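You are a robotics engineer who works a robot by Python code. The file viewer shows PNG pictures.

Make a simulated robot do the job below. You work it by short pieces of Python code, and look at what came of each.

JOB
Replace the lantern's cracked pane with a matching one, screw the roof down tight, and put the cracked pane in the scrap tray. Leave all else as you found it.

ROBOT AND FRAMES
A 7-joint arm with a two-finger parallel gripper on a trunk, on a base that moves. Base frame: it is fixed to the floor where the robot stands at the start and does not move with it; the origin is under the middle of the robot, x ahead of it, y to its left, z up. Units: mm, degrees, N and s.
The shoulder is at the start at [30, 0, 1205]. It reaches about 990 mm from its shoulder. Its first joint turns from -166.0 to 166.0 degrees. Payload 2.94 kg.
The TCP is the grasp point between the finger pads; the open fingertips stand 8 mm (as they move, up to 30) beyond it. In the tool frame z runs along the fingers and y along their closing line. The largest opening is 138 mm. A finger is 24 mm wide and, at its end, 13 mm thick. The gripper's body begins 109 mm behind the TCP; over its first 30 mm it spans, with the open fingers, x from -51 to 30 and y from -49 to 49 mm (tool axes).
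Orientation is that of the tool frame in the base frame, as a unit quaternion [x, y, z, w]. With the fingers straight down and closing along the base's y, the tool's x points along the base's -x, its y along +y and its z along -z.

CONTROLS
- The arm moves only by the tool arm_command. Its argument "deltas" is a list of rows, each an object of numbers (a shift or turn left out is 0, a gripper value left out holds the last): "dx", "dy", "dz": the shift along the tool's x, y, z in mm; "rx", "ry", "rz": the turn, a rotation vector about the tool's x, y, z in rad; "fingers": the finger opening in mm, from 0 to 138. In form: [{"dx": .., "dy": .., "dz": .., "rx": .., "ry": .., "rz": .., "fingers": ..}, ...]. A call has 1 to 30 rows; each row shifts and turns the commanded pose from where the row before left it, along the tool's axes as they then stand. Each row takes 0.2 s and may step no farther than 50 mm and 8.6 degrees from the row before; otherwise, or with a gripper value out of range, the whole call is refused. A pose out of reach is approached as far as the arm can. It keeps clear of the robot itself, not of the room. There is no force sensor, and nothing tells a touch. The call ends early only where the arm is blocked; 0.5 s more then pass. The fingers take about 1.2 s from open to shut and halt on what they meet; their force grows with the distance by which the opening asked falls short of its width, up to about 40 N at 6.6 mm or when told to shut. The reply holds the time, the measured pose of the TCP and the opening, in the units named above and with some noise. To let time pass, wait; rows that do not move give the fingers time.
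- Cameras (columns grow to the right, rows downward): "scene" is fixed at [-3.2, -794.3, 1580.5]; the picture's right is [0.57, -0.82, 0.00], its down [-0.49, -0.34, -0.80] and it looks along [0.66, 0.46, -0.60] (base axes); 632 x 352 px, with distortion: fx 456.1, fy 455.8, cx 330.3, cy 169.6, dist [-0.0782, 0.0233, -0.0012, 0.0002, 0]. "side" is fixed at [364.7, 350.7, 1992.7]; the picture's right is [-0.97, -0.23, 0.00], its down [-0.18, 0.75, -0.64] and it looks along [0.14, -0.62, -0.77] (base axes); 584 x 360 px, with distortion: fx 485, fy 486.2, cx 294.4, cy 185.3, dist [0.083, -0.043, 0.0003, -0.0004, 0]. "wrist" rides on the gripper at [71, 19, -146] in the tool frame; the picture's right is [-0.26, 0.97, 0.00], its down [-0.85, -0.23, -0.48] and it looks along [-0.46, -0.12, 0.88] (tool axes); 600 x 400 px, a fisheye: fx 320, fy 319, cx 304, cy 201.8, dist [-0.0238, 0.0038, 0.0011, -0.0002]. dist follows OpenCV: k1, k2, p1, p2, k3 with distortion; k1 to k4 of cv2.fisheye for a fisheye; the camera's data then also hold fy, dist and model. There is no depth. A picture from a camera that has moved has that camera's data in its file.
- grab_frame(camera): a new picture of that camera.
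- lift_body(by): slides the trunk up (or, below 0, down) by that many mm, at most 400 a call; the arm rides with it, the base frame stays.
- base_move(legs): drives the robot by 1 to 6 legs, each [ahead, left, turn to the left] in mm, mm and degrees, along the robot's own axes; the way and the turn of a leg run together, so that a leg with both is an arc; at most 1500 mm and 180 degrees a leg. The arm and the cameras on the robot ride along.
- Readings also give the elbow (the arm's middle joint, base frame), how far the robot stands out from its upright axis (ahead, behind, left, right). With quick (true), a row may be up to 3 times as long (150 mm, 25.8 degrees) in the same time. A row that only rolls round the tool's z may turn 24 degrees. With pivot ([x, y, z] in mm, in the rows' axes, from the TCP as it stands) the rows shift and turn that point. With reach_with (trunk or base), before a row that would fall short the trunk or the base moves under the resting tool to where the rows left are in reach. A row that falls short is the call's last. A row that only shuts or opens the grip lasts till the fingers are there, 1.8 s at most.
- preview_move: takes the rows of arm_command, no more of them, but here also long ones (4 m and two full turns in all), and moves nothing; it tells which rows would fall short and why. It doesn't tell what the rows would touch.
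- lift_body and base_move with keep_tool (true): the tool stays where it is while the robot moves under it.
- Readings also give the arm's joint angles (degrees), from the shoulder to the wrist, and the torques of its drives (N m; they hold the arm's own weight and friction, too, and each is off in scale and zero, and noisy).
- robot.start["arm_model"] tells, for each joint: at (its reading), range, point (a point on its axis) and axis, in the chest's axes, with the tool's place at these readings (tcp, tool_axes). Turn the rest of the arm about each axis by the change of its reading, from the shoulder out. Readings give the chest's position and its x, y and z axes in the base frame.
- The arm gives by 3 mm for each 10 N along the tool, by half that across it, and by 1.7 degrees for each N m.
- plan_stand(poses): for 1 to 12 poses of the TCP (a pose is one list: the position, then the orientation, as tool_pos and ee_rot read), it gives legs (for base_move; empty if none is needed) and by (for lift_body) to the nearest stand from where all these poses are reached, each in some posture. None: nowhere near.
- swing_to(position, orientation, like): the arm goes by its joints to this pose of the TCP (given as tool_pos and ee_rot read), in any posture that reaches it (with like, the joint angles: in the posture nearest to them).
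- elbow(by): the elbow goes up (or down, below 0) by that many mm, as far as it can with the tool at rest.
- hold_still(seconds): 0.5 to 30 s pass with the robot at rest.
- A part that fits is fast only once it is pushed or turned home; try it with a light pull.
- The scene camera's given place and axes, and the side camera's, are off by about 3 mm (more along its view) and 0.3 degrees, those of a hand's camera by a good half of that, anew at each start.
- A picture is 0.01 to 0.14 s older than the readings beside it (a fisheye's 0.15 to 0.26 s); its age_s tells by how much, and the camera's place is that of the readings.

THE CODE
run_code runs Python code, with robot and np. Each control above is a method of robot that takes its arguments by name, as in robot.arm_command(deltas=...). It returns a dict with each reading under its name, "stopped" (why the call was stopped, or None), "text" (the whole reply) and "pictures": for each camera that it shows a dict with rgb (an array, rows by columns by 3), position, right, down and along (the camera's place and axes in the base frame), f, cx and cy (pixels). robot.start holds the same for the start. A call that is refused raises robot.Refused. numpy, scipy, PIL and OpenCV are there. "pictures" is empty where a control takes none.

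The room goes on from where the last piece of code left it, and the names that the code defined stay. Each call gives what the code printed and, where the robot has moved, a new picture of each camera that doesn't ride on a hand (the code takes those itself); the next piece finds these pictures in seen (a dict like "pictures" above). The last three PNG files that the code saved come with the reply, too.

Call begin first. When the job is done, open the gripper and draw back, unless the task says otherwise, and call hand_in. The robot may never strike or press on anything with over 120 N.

Request:
begin()

```text
The code runs in /workdir/runs/start0.
t: 0.0
tool_pos: [362.3, -384.9, 1242.2]
ee_rot: [0.0, 1.0, 0.0, 0.0]
grip_width: 138.1
joint angles: [50.1, 20.4, 1.2, 77.9, -0.4, 81.7, -48.9]
joint torques: [1.17, -16.45, 0.73, -7.99, -0.05, 0.1, -0.09]
elbow: [132.1, -119.4, 1530.1]
trunk travel left (down, up): [-425.0, 29.0]
robot x, y, heading: [2.3, 2.5, -0.2]
stands out: [413.0, 283.0, 283.0, 478.0]
chest position: [-0.7, 0.4, 1205.9]
chest axes: [[1.0, 0.0, 0.0], [0.0, 1.0, 0.0], [0.0, 0.0, 1.0]]
at 0 s; pictures: scene, side
```

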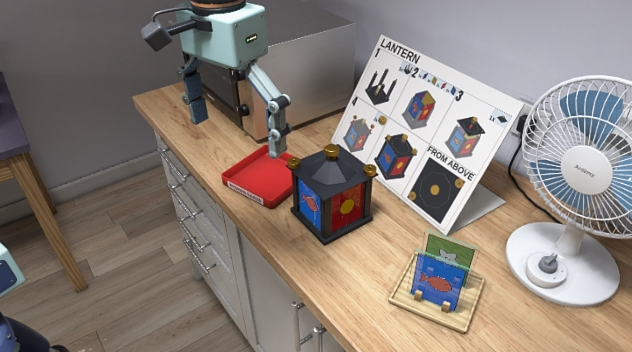

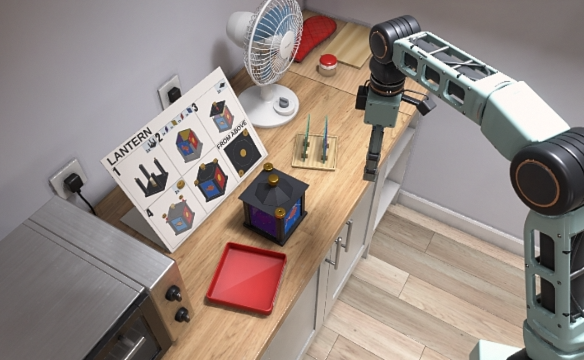

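```python
import numpy as np, cv2
from PIL import Image
print(robot.start.keys())
print(robot.start['arm_model'])
for k,v in robot.start['pictures'].items():
    print(k,{a:b for a,b in v.items() if a!='rgb'})
def save(rgb,name,s=1,crop=None):
    im=Image.fromarray(rgb)
    if crop: im=im.crop(crop)
    im=im.resize((int(im.width*s),int(im.height*s)),Image.LANCZOS)
    im.save(name)
save(robot.start['pictures']['scene']['rgb'],'a.png',4,(200,20,540,350))
save(robot.start['pictures']['side']['rgb'],'b.png',4,(90,50,390,330))
r=robot.grab_frame(camera='wrist')
print(r['text'])
w=r['pictures']['wrist']
print({a:b for a,b in w.items() if a!='rgb'})
save(w['rgb'],'c.png',2)
```

```text
dict_keys(['stopped', 'text', 't', 'tool_pos', 'ee_rot', 'grip_width', 'joint angles', 'joint torques', 'elbow', 'trunk travel left (down, up)', 'robot x, y, heading', 'stands out', 'chest position', 'chest axes', 'pictures', 'arm_model'])
{'at': [50.1, 20.39, 1.25, 77.89, -0.44, 81.73, -48.87], 'range': [[-164.0, 164.0], [-84.0, 118.0], [-147.0, 147.0], [2.0, 147.0], [-164.0, 164.0], [-115.0, 115.0], [-172.0, 172.0]], 'point': [[30.0, 0.0, -140.0], [30.0, 0.0, 0.0], [54.1, -28.9, 101.2], [131.6, -120.4, 325.5], [207.5, -207.7, 343.3], [362.5, -385.1, 309.0], [362.5, -385.1, 239.0]], 'axis': [[0.0, 0.0, -1.0], [0.7672, 0.6414, 0.0], [0.2235, -0.2673, 0.9373], [0.7539, 0.6569, 0.0076], [0.6509, -0.7454, -0.1439], [0.7532, 0.6578, 0.0], [0.0, 0.0, -1.0]], 'slides': [False, False, False, False, False, False, False], 'tcp': [362.5, -385.1, 37.0], 'tool_axes': [[-1.0, 0.0, 0.0], [0.0, 1.0, 0.0], [0.0, 0.0, -1.0]]}
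scene {'position': array([  -3.2, -794.3, 1580.5]), 'right': array([ 0.5712, -0.8208,  0.    ]), 'down': array([-0.4926, -0.3428, -0.7999]), 'along': array([ 0.6566,  0.4569, -0.6001]), 'f': 456.1, 'cx': 330.3, 'cy': 169.6, 'fy': 455.8, 'dist': array([-0.0782,  0.0233, -0.0012,  0.0002,  0.    ]), 'model': 'radial', 'age_s': 0.109}
wrist {'position': array([ 291.9, -366.3, 1387.5]), 'right': array([ 2.617e-01,  9.652e-01, -1.000e-04]), 'down': array([ 0.8487, -0.23  ,  0.4763]), 'along': array([ 0.4597, -0.1248, -0.8793]), 'f': 320.0, 'cx': 304.0, 'cy': 201.8, 'fy': 319.0, 'dist': array([-0.0238,  0.0038,  0.0011, -0.0002]), 'model': 'fisheye', 'age_s': 0.183}
side {'position': array([ 364.7,  350.7, 1992.7]), 'right': array([-0.9739, -0.2268,  0.    ]), 'down': array([-0.1751,  0.7518, -0.6358]), 'along': array([ 0.1442, -0.6192, -0.7719]), 'f': 485.0, 'cx': 294.4, 'cy': 185.3, 'fy': 486.2, 'dist': array([ 0.083 , -0.043 ,  0.0003, -0.0004,  0.    ]), 'model': 'radial', 'age_s': 0.116}
taken
{'position': array([ 291.9, -366.3, 1387.5]), 'right': array([ 2.617e-01,  9.652e-01, -1.000e-04]), 'down': array([ 0.8487, -0.23  ,  0.4763]), 'along': array([ 0.4597, -0.1248, -0.8793]), 'f': 320.0, 'cx': 304.0, 'cy': 201.8, 'fy': 319.0, 'dist': array([-0.0238,  0.0038,  0.0011, -0.0002]), 'model': 'fisheye', 'age_s': 0.183}
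at 0 s; pictures: a.png, b.png, c.png
```

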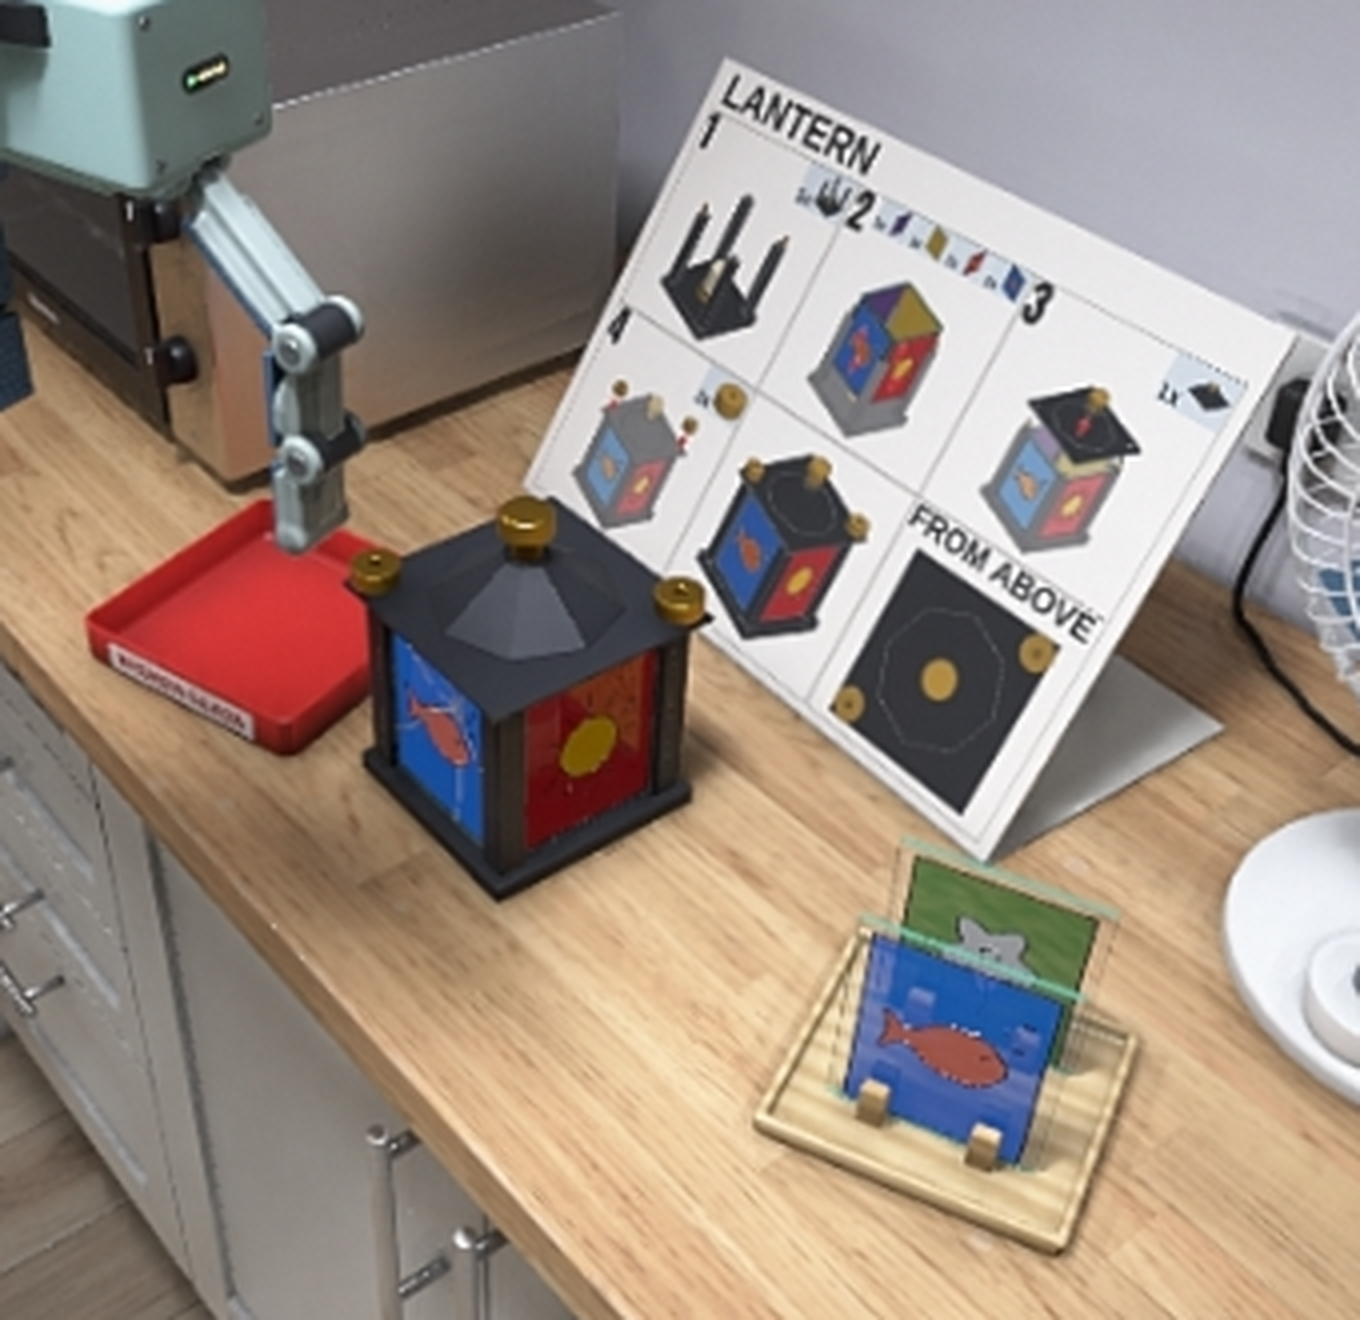

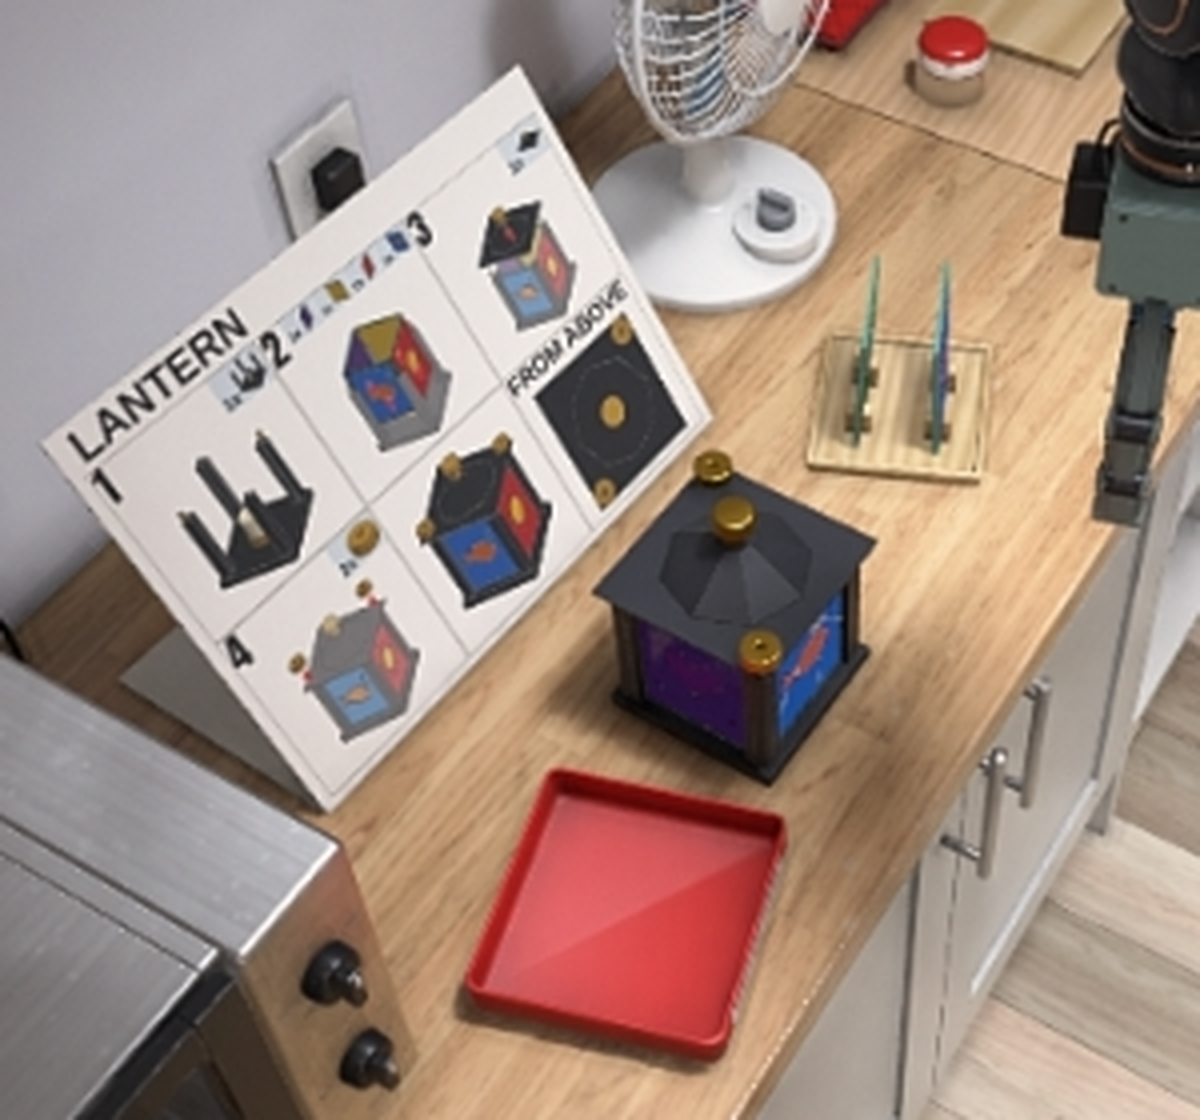

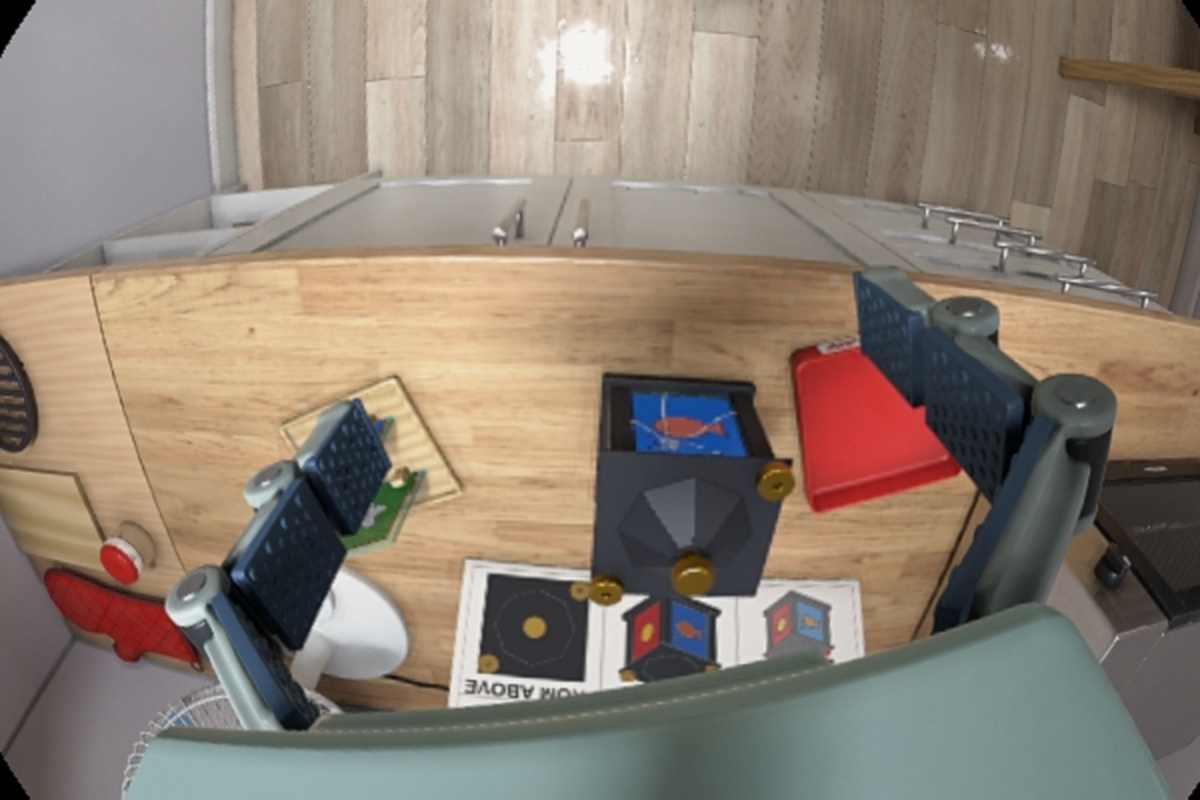

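```python
from scipy.spatial.transform import Rotation as Rot
from scipy.optimize import least_squares
def K(c): return np.array([[c['f'],0,c['cx']],[0,c['fy'],c['cy']],[0,0,1.]])
def Rc(c):
    M=np.array([c['right'],c['down'],c['along']],float)
    u,s,vt=np.linalg.svd(M); return u@vt
def ray(c,uv):
    p=np.array([[uv]],float)
    if c['model']=='fisheye': n=cv2.fisheye.undistortPoints(p,K(c),np.array(c['dist'],float))[0,0]
    else: n=cv2.undistortPoints(p,K(c),np.array(c['dist'],float))[0,0]
    d=Rc(c).T@np.array([n[0],n[1],1.]); return np.array(c['position'],float),d/np.linalg.norm(d)
def proj(c,P):
    P=np.atleast_2d(np.array(P,float)); Q=(P-c['position'])@Rc(c).T
    if c['model']=='fisheye':
        r=np.hypot(Q[:,0],Q[:,1]); th=np.arctan2(r,Q[:,2]); k=c['dist']
        td=th*(1+k[0]*th**2+k[1]*th**4+k[2]*th**6+k[3]*th**8)
        s=td/np.maximum(r,1e-9)
        return np.c_[c['f']*Q[:,0]*s+c['cx'],c['fy']*Q[:,1]*s+c['cy']]
    return cv2.projectPoints(Q,np.zeros(3),np.zeros(3),K(c),np.array(c['dist'],float))[0][:,0]
def onz(c,uv,z):
    o,d=ray(c,uv); return o+d*(z-o[2])/d[2]
def tri(obs):
    A=np.zeros((3,3));b=np.zeros(3)
    for c,uv in obs:
        o,d=ray(c,uv); M=np.eye(3)-np.outer(d,d); A+=M;b+=M@o
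    P=np.linalg.solve(A,b)
    res=[np.linalg.norm(np.cross(P-ray(c,uv)[0],ray(c,uv)[1])) for c,uv in obs]
    return P.round(1),np.round(res,1)
np.set_printoptions(suppress=True,precision=2,linewidth=150)
S0=robot.start['pictures']['scene'];D0=robot.start['pictures']['side'];W0=w
sc=lambda x,y:(200+x/4-0.5,20+y/4-0.5)
sd=lambda x,y:(90+x/4-0.5,50+y/4-0.5)
wr=lambda x,y:(x/2-0.5,y/2-0.5)
pts={'knob':(sc(527,517),sd(734,514),wr(692,576)),
'nutA':(sc(376,566),sd(760,648),wr(777,481)),
'nutB':(sc(680,595),sd(713,463),wr(605,591)),
'roofFR':(sc(497,720),sd(877,542),wr(599,452)),
'baseFR_top':(sc(498,878),sd(868,648),wr(604,376)),
'baseFL_top':(sc(364,752),sd(769,768),wr(753,384)),
}
for k,(a,b,c) in pts.items():
    print(k,tri([(S0,a),(D0,b),(W0,c)]),tri([(S0,a),(D0,b)]))
for k,(a,b) in {'fishTL':(sc(862,917),sd(936,372)),'fishTR':(sc(1083,997),sd(946,262)),'greenTR':(sc(1119,914),sd(877,257)),'trayFR':(sc(288,730),sd(788,820)),'trayFL':(sc(88,622),sd(725,1048)),'trayBL':(sc(268,500),sd(470,985)),'rackFL':(sc(755,1115),sd(980,475)),'rackFR':(sc(1060,1245),sd(993,345)),'rackBR':(sc(1138,1037),sd(828,335)),'sheetTL':(sc(725,60),sd(40,440)),'sheetTR':(sc(1297,332),sd(518,66)),'sheetBR':(sc(987,860),sd(714,416))}.items():
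    print(k,tri([(S0,a),(D0,b)]))
```

```text
knob (array([ 588.2, -386.9, 1088.2]), array([3.1, 2.1, 4.2])) (array([ 589.4, -384.2, 1089.7]), array([0.1, 0.1]))
nutA (array([ 555.7, -318.7, 1050.7]), array([3. , 1.8, 3.9])) (array([ 556.6, -316.1, 1052.3]), array([0.2, 0.2]))
nutB (array([ 620.9, -454.9, 1051.8]), array([2.7, 2.5, 4. ])) (array([ 622.3, -452.4, 1052.8]), array([0.8, 0.8]))
roofFR (array([ 506.8, -427. , 1039. ]), array([2.4, 2.8, 4.2])) (array([ 507.7, -423.9, 1038.9]), array([0.3, 0.3]))
baseFR_top (array([ 509. , -423.5,  930.3]), array([4. , 3.6, 6.1])) (array([ 511.3, -419.9,  930.8]), array([1.2, 1.2]))
baseFL_top (array([ 548. , -310.3,  930.3]), array([3.1, 4.4, 4.9])) (array([ 549.8, -308.3,  932.1]), array([2.5, 2.5]))
fishTL (array([ 506.8, -607.1, 1016.5]), array([5.1, 5.1]))
fishTR (array([ 515.2, -703.9, 1026.2]), array([0.4, 0.4]))
greenTR (array([ 566.2, -699.4, 1025.6]), array([0.4, 0.4]))
trayFR (array([ 529.8, -270. ,  940.8]), array([0.2, 0.2]))
trayFL (array([ 531. , -115.1,  943.1]), array([2.6, 2.6]))
trayBL (array([ 685.5, -118.6,  944.5]), array([1.4, 1.4]))
rackFL (array([ 463.4, -593.6,  926.4]), array([0.7, 0.7]))
rackFR (array([ 477.5, -729.6,  925. ]), array([0.7, 0.7]))
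rackBR (array([ 606.3, -716.9,  919.6]), array([0.5, 0.5]))
sheetTL (array([ 959.1, -275.3, 1179.5]), array([0.1, 0.1]))
sheetTR (array([ 811.2, -664.5, 1178. ]), array([1.2, 1.2]))
sheetBR (array([ 671.1, -612. ,  921.5]), array([0.5, 0.5]))
at 0 s; pictures: none, as the robot has not moved
```

```python
R0=np.diag([-1.,1,-1])
def Rz(a): return Rot.from_euler('z',a,degrees=True).as_matrix()
def ori(yaw,tilt=0,side=0):
    # tilt: about tool y ; side: about tool x
    return Rz(yaw)@R0@Rot.from_euler('y',tilt,degrees=True).as_matrix()@Rot.from_euler('x',side,degrees=True).as_matrix()
class St: pass
st=St(); st.p=np.array([362.5,-385.1,1242.5]); st.R=R0.copy(); st.f=138; st.last=robot.start
def meas(r): return np.array(r['tool_pos'],float),Rot.from_quat(r['ee_rot']).as_matrix()
def yaw_of(R): 
    return np.degrees(np.arctan2(-R[0,1],R[1,1]))
def rows_to(p0,Ra,p1,Rb,step=30,astep=7,f=None):
    rv=Rot.from_matrix(Ra.T@Rb).as_rotvec()
    n=int(max(1,np.ceil(np.linalg.norm(p1-p0)/step),np.ceil(np.degrees(np.linalg.norm(rv))/astep)))
    rows=[];R=Ra.copy()
    for i in range(n):
        d=R.T@((p1-p0)/n)
        row=dict(dx=float(d[0]),dy=float(d[1]),dz=float(d[2]),rx=float(rv[0]/n),ry=float(rv[1]/n),rz=float(rv[2]/n))
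        if f is not None: row['fingers']=float(f)
        rows.append(row); R=R@Rot.from_rotvec(rv/n).as_matrix()
    return rows
def rep(r,tag=''):
    p,R=meas(r)
    print(tag,'t',r['t'],'p',p,'err',p-st.p,'rerr',np.degrees(Rot.from_matrix(R@st.R.T).as_rotvec()),'yaw %.1f'%yaw_of(R),'g',r['grip_width'],'stop',r['stopped'])
def send(rows):
    for i in range(0,len(rows),30):
        r=robot.arm_command(deltas=rows[i:i+30]); st.last=r
        if r['stopped']:
            print(r['text']); raise RuntimeError('stopped: '+str(r['stopped']))
    return r
def go(p=None,R=None,f=None,step=30,astep=7,quiet=False):
    p=st.p.copy() if p is None else np.array(p,float); R=st.R if R is None else R
    rows=rows_to(st.p,st.R,p,R,step,astep,f)
    r=send(rows); st.p=p; st.R=R
    if f is not None: st.f=f
    if not quiet: rep(r)
    return r
def grip(f,quiet=False):
    r=send([{'fingers':float(f)}]); st.f=f
    if not quiet: rep(r,'grip')
    return r
def prev(p,R):
    rows=rows_to(st.p,st.R,np.array(p,float),R,200,30)
    return robot.preview_move(deltas=rows)['text']
V={}
def snap(name,cam='wrist',wait=True):
    r0=robot.hold_still(seconds=0.5) if wait else None
    r=robot.grab_frame(camera=cam); c=r['pictures'][cam]
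    c=dict(c); c['cmd_p']=st.p.copy(); c['cmd_R']=st.R.copy()
    if r0 is not None: c['tp'],c['tR']=meas(r0); c['g']=r0['grip_width']
    V[name]=c; return c
V['w0']=W0
r=go([470,-345,1190],ori(-19))
print(r['text'])
c=snap('w1'); save(c['rgb'],'a.png',2.5)
r=go([520,-362,1190],ori(-19,-25))
c=snap('w2'); save(c['rgb'],'b.png',2.5)
print(c['along'],c['position'])
```

```text
 t 1.5 p [ 468.9 -346.6 1189.2] err [-1.1 -1.6 -0.8] rerr [ 0.06  0.34 -0.34] yaw -19.3 g 138.1 stop None
t: 1.5
tool_pos: [468.9, -346.6, 1189.2]
ee_rot: [0.168, 0.986, 0.0, -0.003]
grip_width: 138.1
joint angles: [38.1, 30.2, 0.1, 71.5, -0.2, 78.6, -18.9]
joint torques: [1.0, -18.95, 1.32, -8.39, 0.11, 0.04, -0.07]
elbow: [196.3, -131.1, 1496.8]
joints allow a turn about the tool's z of: [210.0, -170.0]
trunk travel left (down, up): [-425.0, 29.0]
robot x, y, heading: [2.3, 2.5, -0.2]
stands out: [524.0, 283.0, 283.0, 436.0]
chest position: [-0.9, 0.1, 1205.9]
chest axes: [[1.0, 0.0, 0.0002], [0.0, 1.0, 0.0003], [-0.0002, -0.0003, 1.0]]
 t 3.2 p [ 519.5 -361.  1188.9] err [-0.5  1.  -1.1] rerr [ 0.09 -0.07 -0.07] yaw -19.1 g 138.1 stop None
[ 0.71 -0.37 -0.6 ] [ 408.  -303.  1290.1]
at 4 s; pictures: scene, side, a.png, b.png
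```

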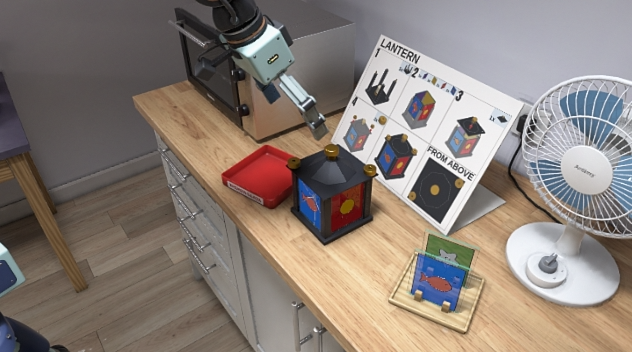

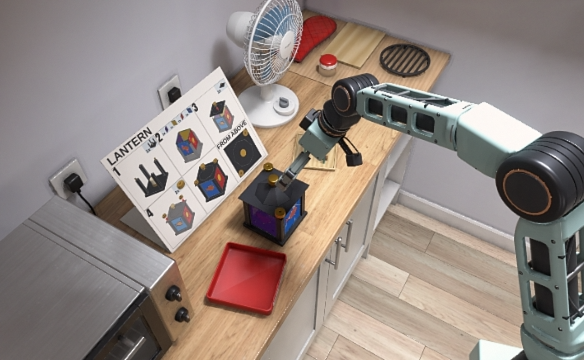

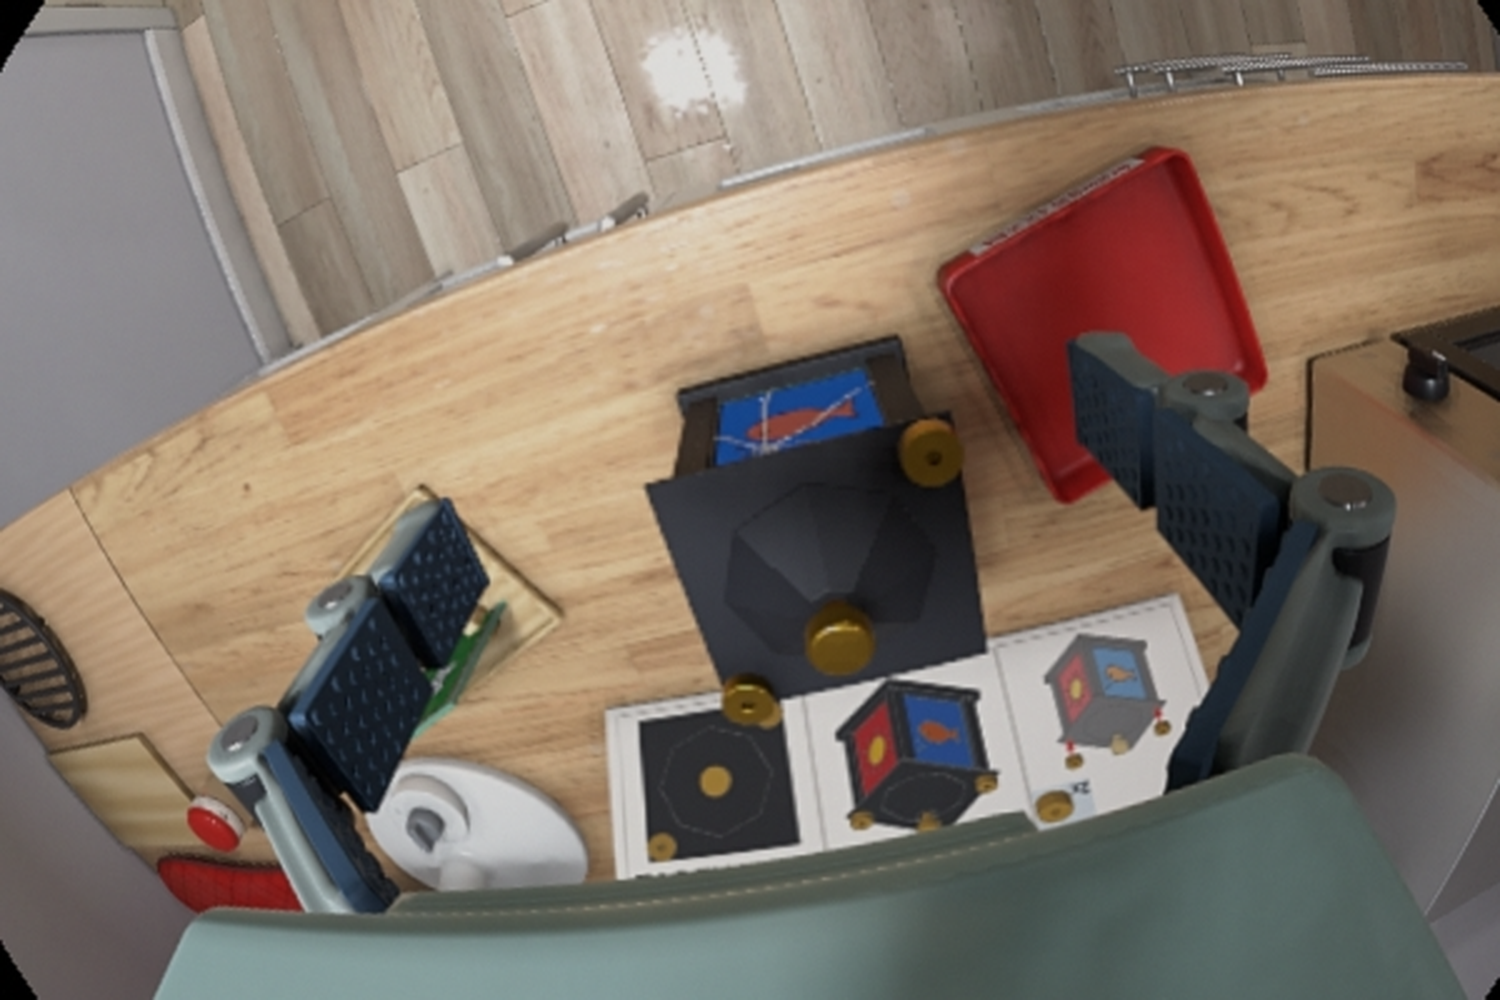

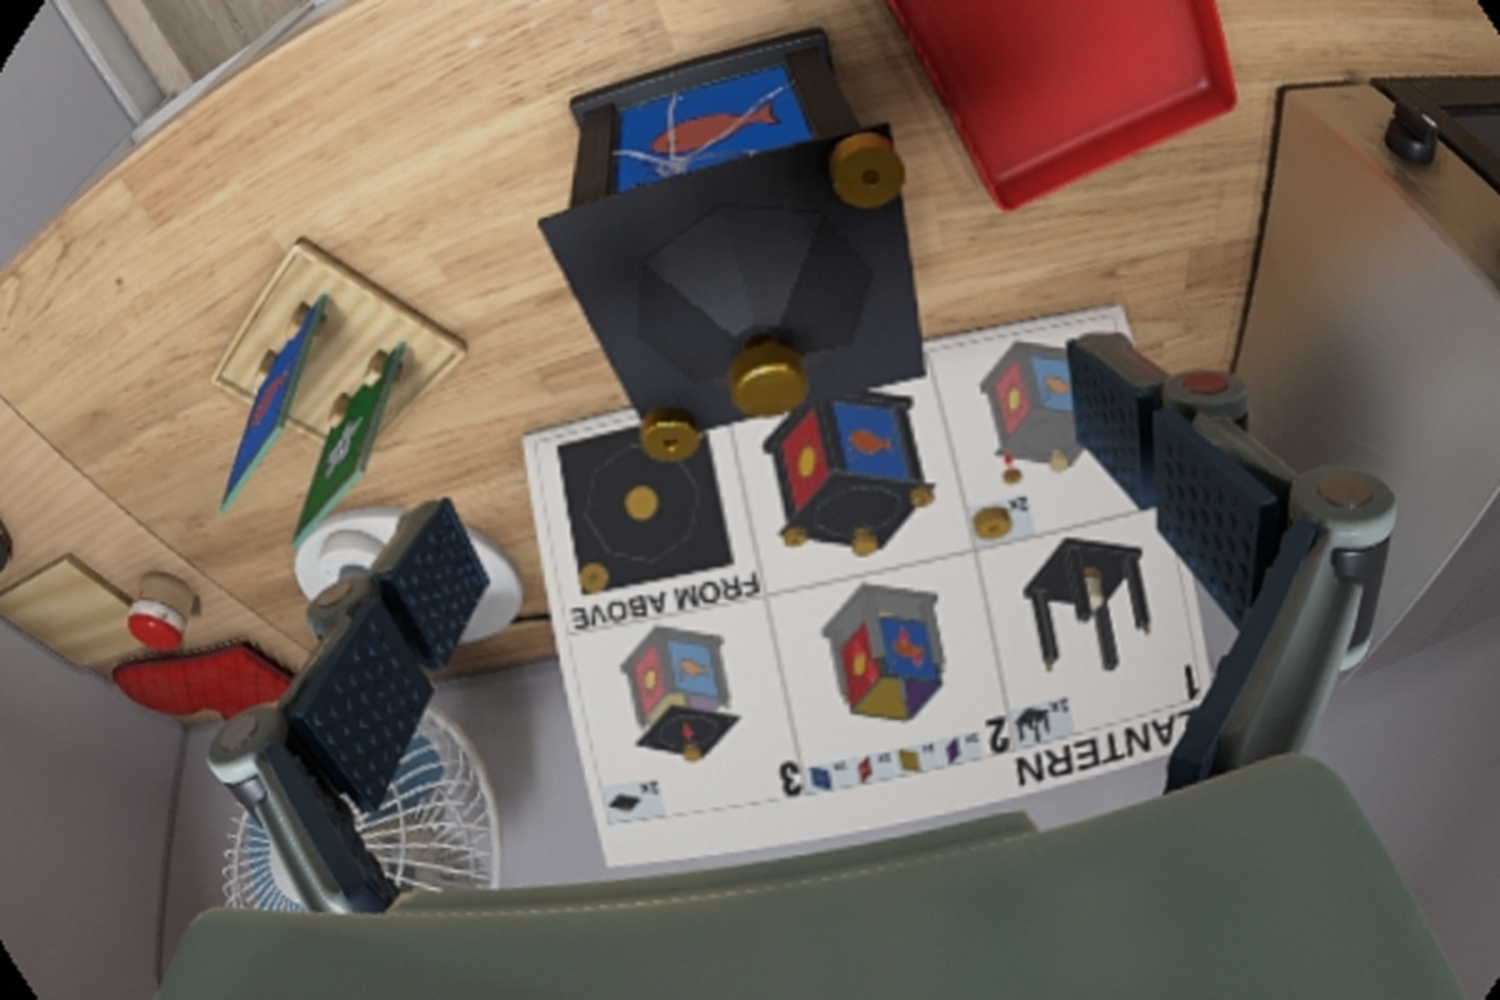

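```python
r=go([690,-430,1165],ori(-19,-20))
c=snap('sheet'); save(np.ascontiguousarray(c['rgb'][::-1,::-1]),'a.png',3,(80,40,520,400))
r=go([640,-415,1160],ori(-19,0))
c=snap('w3'); save(c['rgb'],'b.png',2.5)
r=go([570,-390,1140],ori(-19,0))
c=snap('w4'); save(c['rgb'],'c.png',2.5)
```

```text
t 5.7 p [ 677.  -422.5 1164.9] err [-13.    7.5  -0.1] rerr [-0.05 -0.54  0.19] yaw -18.8 g 138.1 stop None
 t 6.8 p [ 674.4 -423.1 1165.3] err [34.4 -8.1  5.3] rerr [ -6.54 -18.86   0.07] yaw -18.9 g 138.1 stop None
 t 8.5 p [ 614.1 -401.6 1121.2] err [ 44.1 -11.6 -18.8] rerr [ -6.7  -19.09   0.17] yaw -18.9 g 138.1 stop None
at 9 s; pictures: scene, side, a.png, b.png, c.png
```

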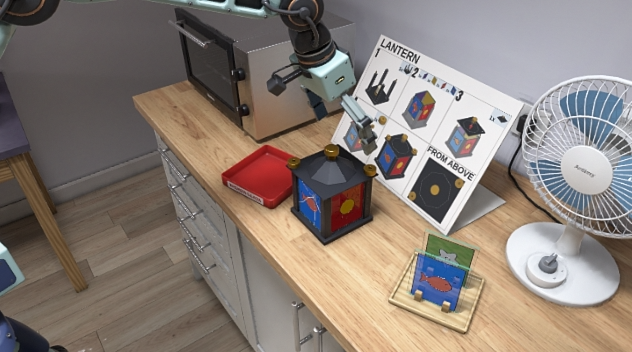

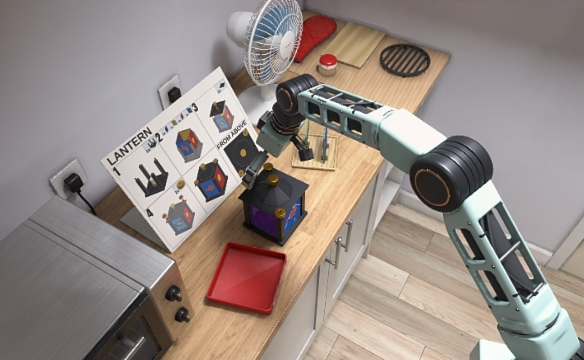

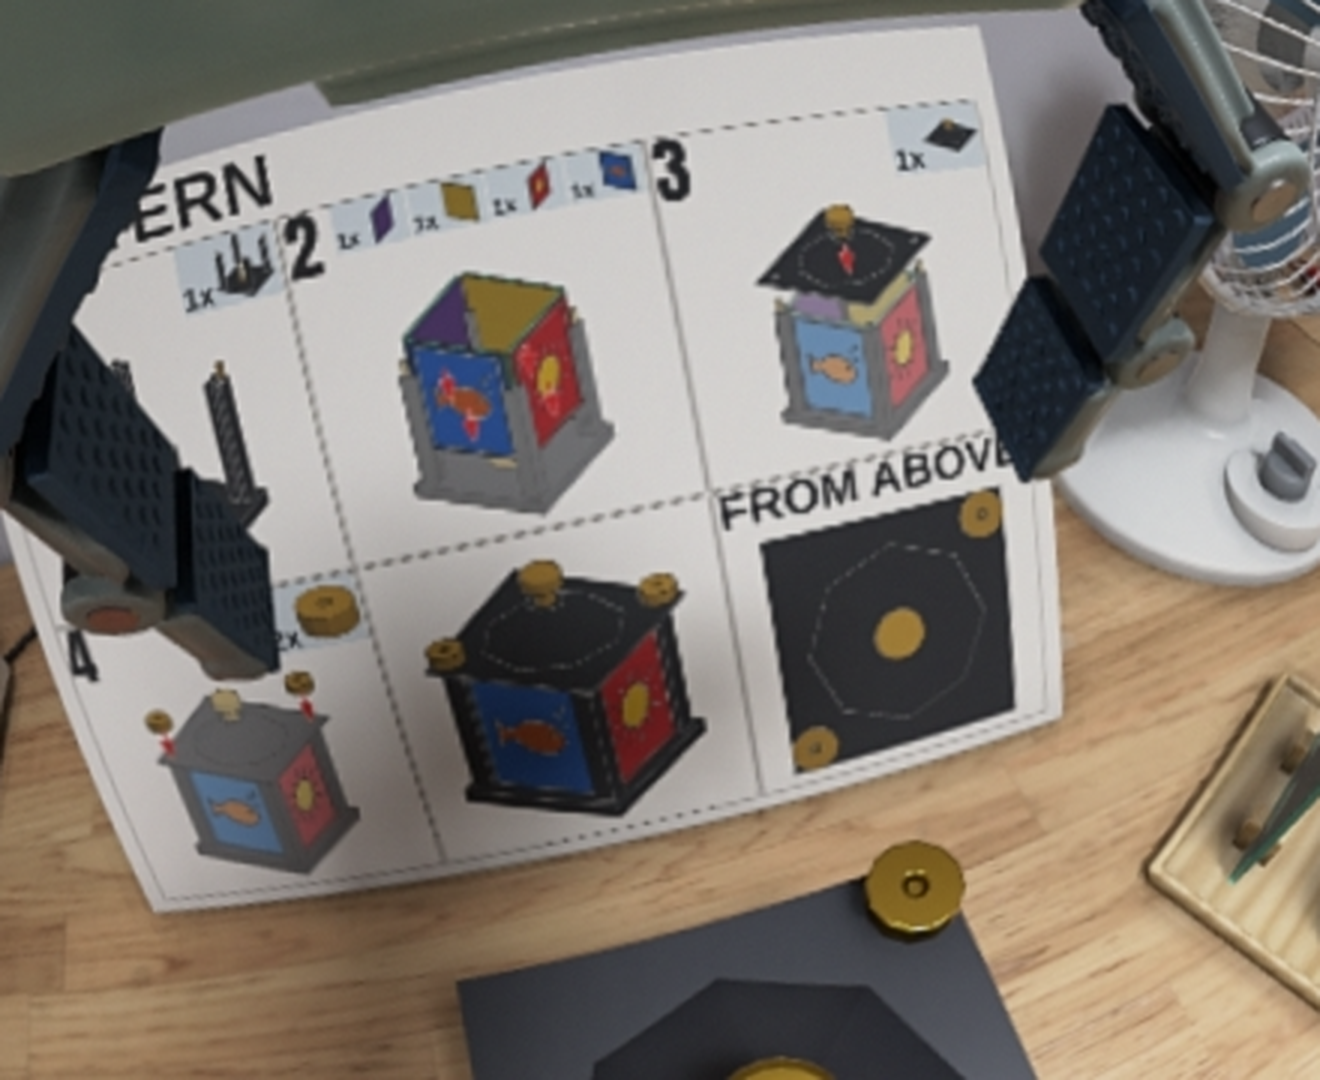

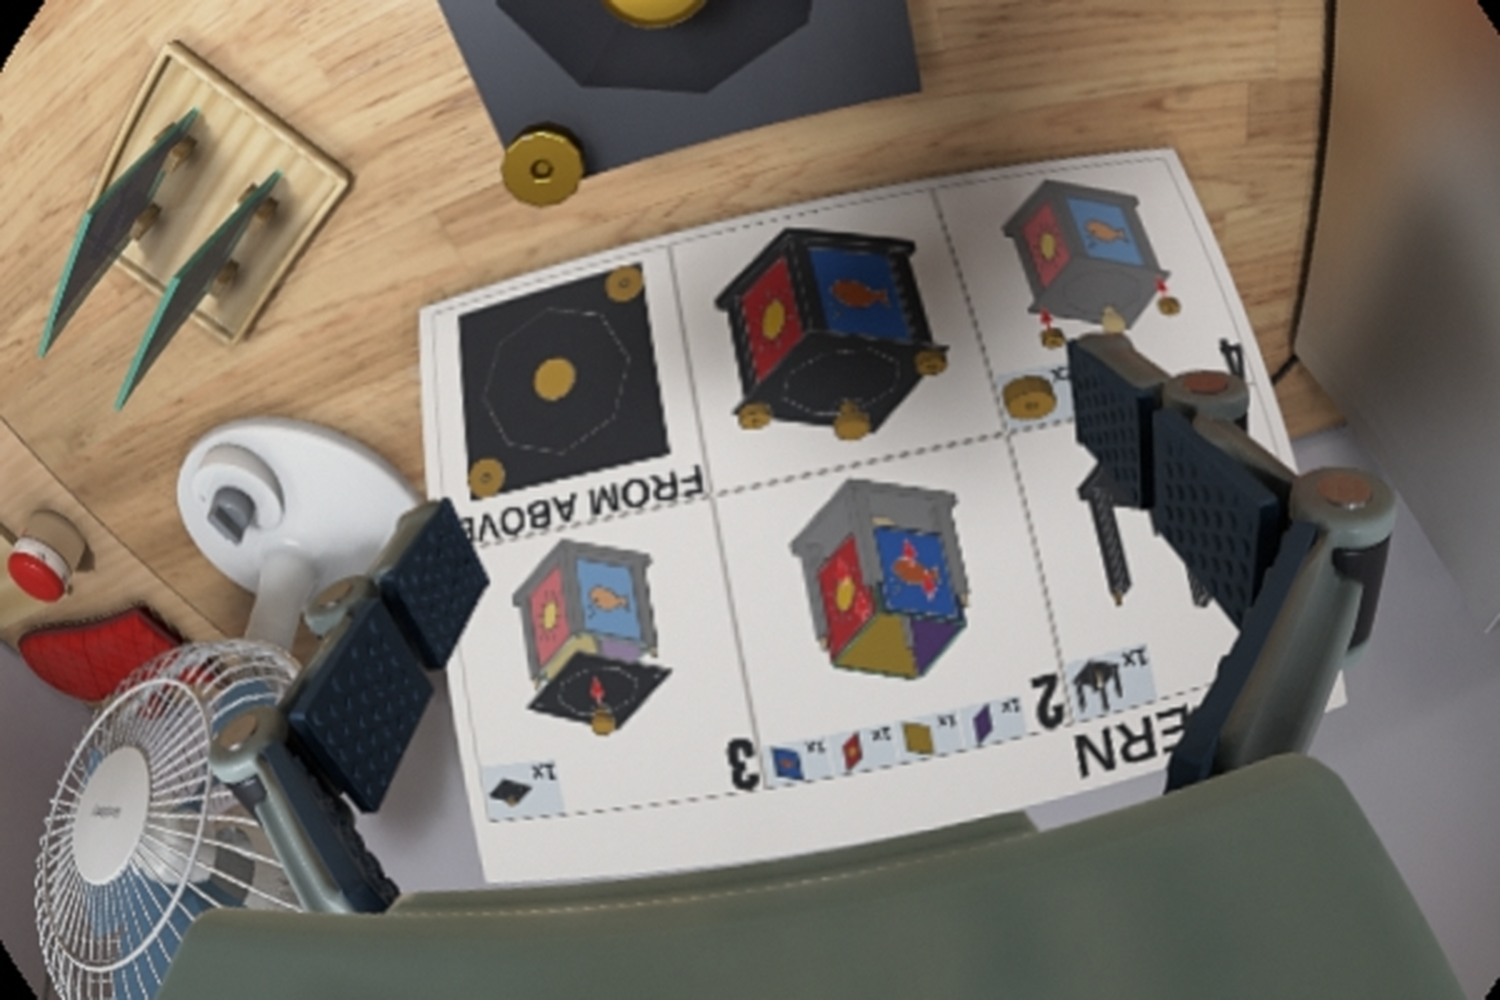

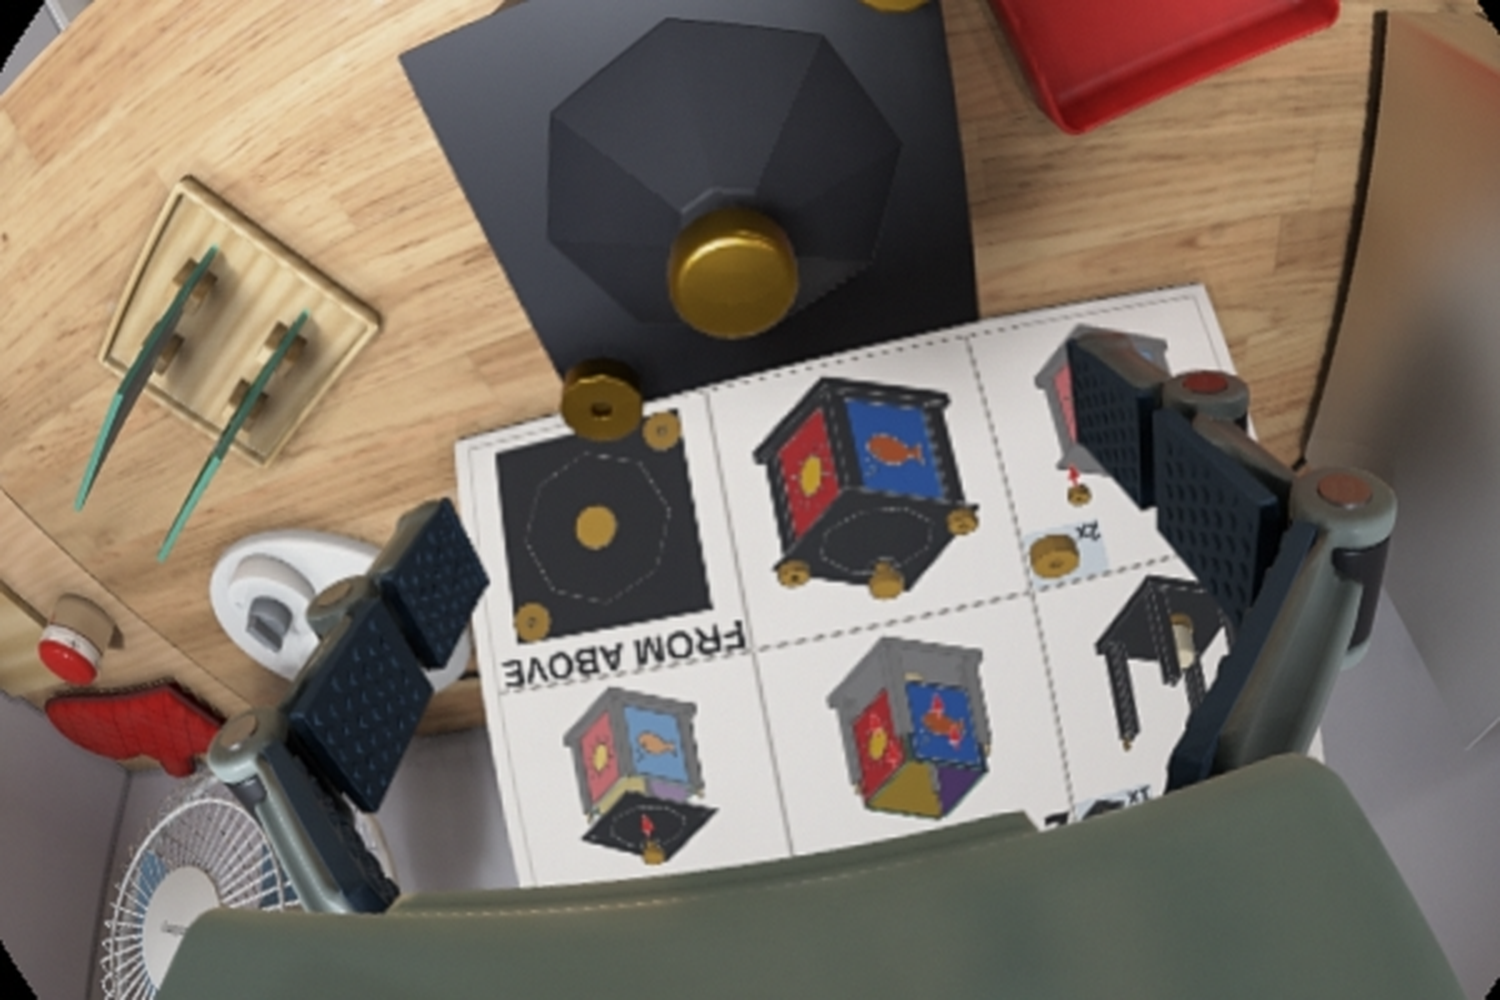

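```python
print(st.last['text'])
def sync():
    ps=[];qs=[]
    for i in range(2):
        r=robot.hold_still(seconds=0.5); p,R=meas(r); ps.append(p); qs.append(R)
    st.p=np.mean(ps,0); st.R=Rot.from_matrix(qs).mean().as_matrix(); st.last=r
def go(p=None,R=None,f=None,step=30,astep=7,quiet=False,tol=5):
    p=st.p.copy() if p is None else np.array(p,float); R=st.R if R is None else R
    rows=rows_to(st.p,st.R,p,R,step,astep,f)
    r=send(rows); st.p=p; st.R=R
    if f is not None: st.f=f
    if not quiet: rep(r)
    pm,Rm=meas(r)
    if np.linalg.norm(pm-p)>tol or np.degrees(Rot.from_matrix(Rm@R.T).magnitude())>3 or 'short' in r['text']:
        print(r['text']); rep(r); raise RuntimeError('off pose')
    return r
sync()
r=go([540,-375,1200],st.R)
r=go([500,-360,1200],ori(-19))
for uv in [(100,275),(600,251),(1000,288)]:
    print(onz(W0,wr(*uv),919))
for uv in [(400,173),(800,193)]:
    print('plinth',onz(W0,wr(*uv),100))
print(r['text'])
```

```text
t: 8.5
tool_pos: [614.1, -401.6, 1121.2]
ee_rot: [0.161, 0.971, -0.03, 0.173]
grip_width: 138.1
joint angles: [37.9, 43.7, 2.1, 62.9, 5.6, 54.2, -20.4]
joint torques: [1.16, -22.35, 1.67, -8.97, 0.07, -0.4, -0.1]
elbow: [246.8, -167.5, 1443.4]
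joints allow a turn about the tool's z of: [210.0, -170.0]
trunk travel left (down, up): [-425.0, 29.0]
robot x, y, heading: [2.3, 2.5, -0.2]
stands out: [654.0, 283.0, 283.0, 485.0]
chest position: [-1.2, -0.7, 1206.5]
chest axes: [[1.0, 0.0, 0.0002], [0.0, 1.0, 0.0], [-0.0002, 0.0, 1.0]]
 t 11.3 p [ 539.2 -373.5 1201.2] err [-0.8  1.5  1.2] rerr [ 0.07 -0.26  0.01] yaw -18.8 g 138.1 stop None
 t 12.4 p [ 497.9 -360.7 1199.7] err [-2.1 -0.7 -0.3] rerr [-0.04 -0.23 -0.23] yaw -19.2 g 138.1 stop None
[ 268.65 -872.75  919.  ]
[ 408.15 -404.89  919.  ]
[513.93 -71.26 919.  ]
plinth [ 326.58 -822.29  100.  ]
plinth [586.89 -37.65 100.  ]
t: 12.4
tool_pos: [497.9, -360.7, 1199.7]
ee_rot: [0.167, 0.986, 0.0, 0.002]
grip_width: 138.1
joint angles: [37.3, 35.7, -0.5, 61.0, 0.3, 83.0, -18.5]
joint torques: [0.32, -20.02, 0.88, -8.33, -0.01, 0.06, -0.03]
elbow: [218.4, -145.9, 1480.0]
joints allow a turn about the tool's z of: [210.0, -170.0]
trunk travel left (down, up): [-425.0, 29.0]
robot x, y, heading: [2.3, 2.5, -0.2]
stands out: [551.0, 283.0, 283.0, 450.0]
chest position: [-1.0, -0.8, 1206.5]
chest axes: [[1.0, 0.0, -0.0001], [0.0, 1.0, 0.0001], [0.0001, -0.0001, 1.0]]
at 12 s; pictures: scene, side
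```

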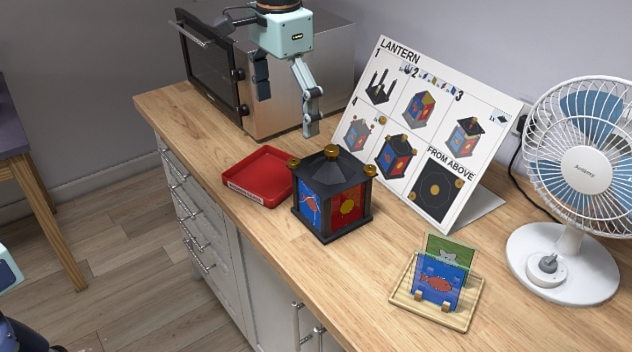

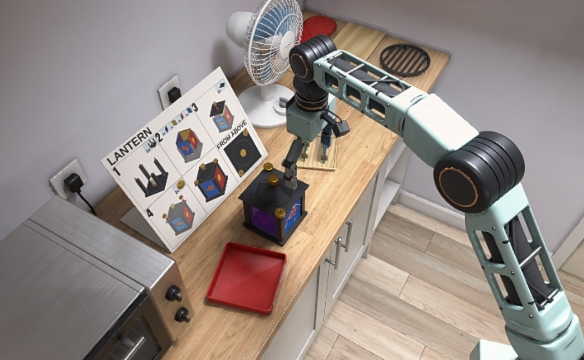

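```python
r=robot.base_move(legs=[[0,0,-17]],keep_tool=True); print(r['text'])
# target (15,-280) in the robot's axes
x,y,h=r['robot x, y, heading']
d=Rz(h).T@np.array([15-x,-280-y,0]); print(d)
r=robot.base_move(legs=[[float(d[0]),float(d[1]),0]],keep_tool=True); print(r['text'])
sync(); print(st.p,yaw_of(st.R))
```

```text
t: 15.2
tool_pos: [499.4, -358.7, 1200.2]
ee_rot: [0.168, 0.986, -0.001, 0.0]
grip_width: 138.1
joint angles: [22.2, 35.2, 4.5, 61.9, -2.7, 82.8, -15.8]
joint torques: [0.47, -19.43, 1.2, -8.55, -0.01, 0.04, -0.07]
elbow: [212.2, -155.4, 1478.7]
trunk travel left (down, up): [-427.0, 27.0]
robot x, y, heading: [-0.8, -1.9, -16.9]
stands out: [634.0, 283.0, 283.0, 292.0]
chest position: [-1.1, -0.8, 1206.5]
chest axes: [[0.9567, -0.2912, 0.0001], [0.2912, 0.9567, 0.0001], [-0.0001, -0.0001, 1.0]]
[  95.96 -261.5     0.  ]
t: 21.5
tool_pos: [500.2, -357.2, 1199.8]
ee_rot: [0.166, 0.986, -0.001, 0.0]
grip_width: 138.1
joint angles: [1.5, 13.7, 11.2, 94.6, -2.9, 71.9, 12.7]
joint torques: [1.56, -13.94, 1.31, -8.61, -0.11, 0.15, -0.04]
elbow: [159.8, -314.2, 1549.4]
trunk travel left (down, up): [-427.0, 27.0]
robot x, y, heading: [18.7, -276.9, -16.7]
stands out: [538.0, 283.0, 283.0, 283.0]
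chest position: [15.8, -276.8, 1207.2]
chest axes: [[0.9575, -0.2885, -0.0001], [0.2885, 0.9575, -0.0001], [0.0002, 0.0001, 1.0]]
[ 500.1  -357.5  1199.85] -19.113073993109502
at 22 s; pictures: scene, side
```

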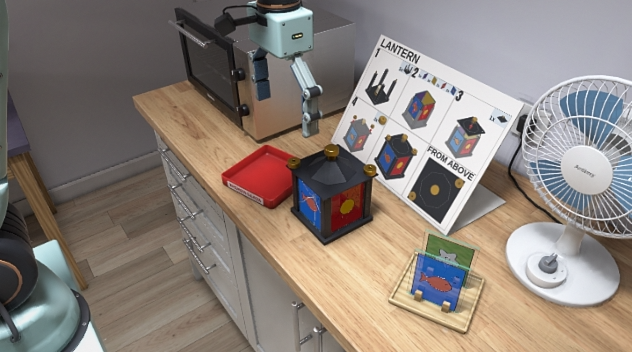

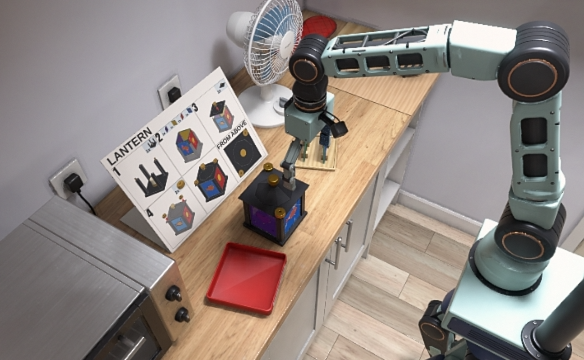

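```python
go([560,-380,1150],ori(-19))
P=[];Q=[];T=[]
for i in range(12):
    r=robot.hold_still(seconds=0.5); p,R=meas(r); P.append(p); Q.append(np.degrees(Rot.from_matrix(R@st.R.T).as_rotvec())); T.append(r['joint torques'])
P=np.array(P);Q=np.array(Q);T=np.array(T)
print(P.mean(0),P.std(0),Q.mean(0),Q.std(0));print(T.mean(0),T.std(0))
print(r['ee_rot'],r['tool_pos'],r['joint angles'])
C=[]
for i in range(6):
    r=robot.grab_frame(camera='wrist'); c=r['pictures']['wrist']; C.append(c); print(c['position'],repr(c['along'].tolist()),c['age_s'])
print(r.keys())
print(np.std([c['rgb'].astype(float) for c in C],0).mean())
import os; print(os.listdir('.'))
save(np.mean([c['rgb'] for c in C],0).astype(np.uint8),'a.png',2.5)
```

```text
t 23.6 p [ 560.1 -378.9 1150. ] err [0.1 1.1 0. ] rerr [-0.08  0.24 -0.11] yaw -19.1 g 138.1 stop None
[ 560.1 -379.  1149.7] [0. 0. 0.] [-0.11  0.02 -0.23] [0. 0. 0.]
[  1.22 -17.25   1.52  -8.    -0.03   0.07  -0.06] [0.22 0.24 0.3  0.25 0.04 0.05 0.02]
[0.167, 0.986, -0.001, 0.0] [560.1, -379.0, 1149.7] [0.9, 25.7, 10.2, 85.9, -4.8, 68.8, 12.4]
[ 500.1 -338.3 1296.9] [0.3928, -0.2685, -0.8796] 0.204
[ 500.1 -338.3 1296.9] [0.3928, -0.2685, -0.8796] 0.204
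[ 500.1 -338.3 1296.9] [0.3928, -0.2685, -0.8796] 0.204
[ 500.1 -338.3 1296.9] [0.3928, -0.2685, -0.8796] 0.204
[ 500.1 -338.3 1296.9] [0.3928, -0.2685, -0.8796] 0.204
[ 500.1 -338.3 1296.9] [0.3928, -0.2685, -0.8796] 0.204
dict_keys(['stopped', 'text', 'taken', 'pictures'])
4.6353070821146884
['now.json', '.link', '.new', 'a.png', '.mark', 'c.png', '.shown', 'printed.txt', 'pics', 'b.png']
at 30 s; pictures: scene, side, a.png
```

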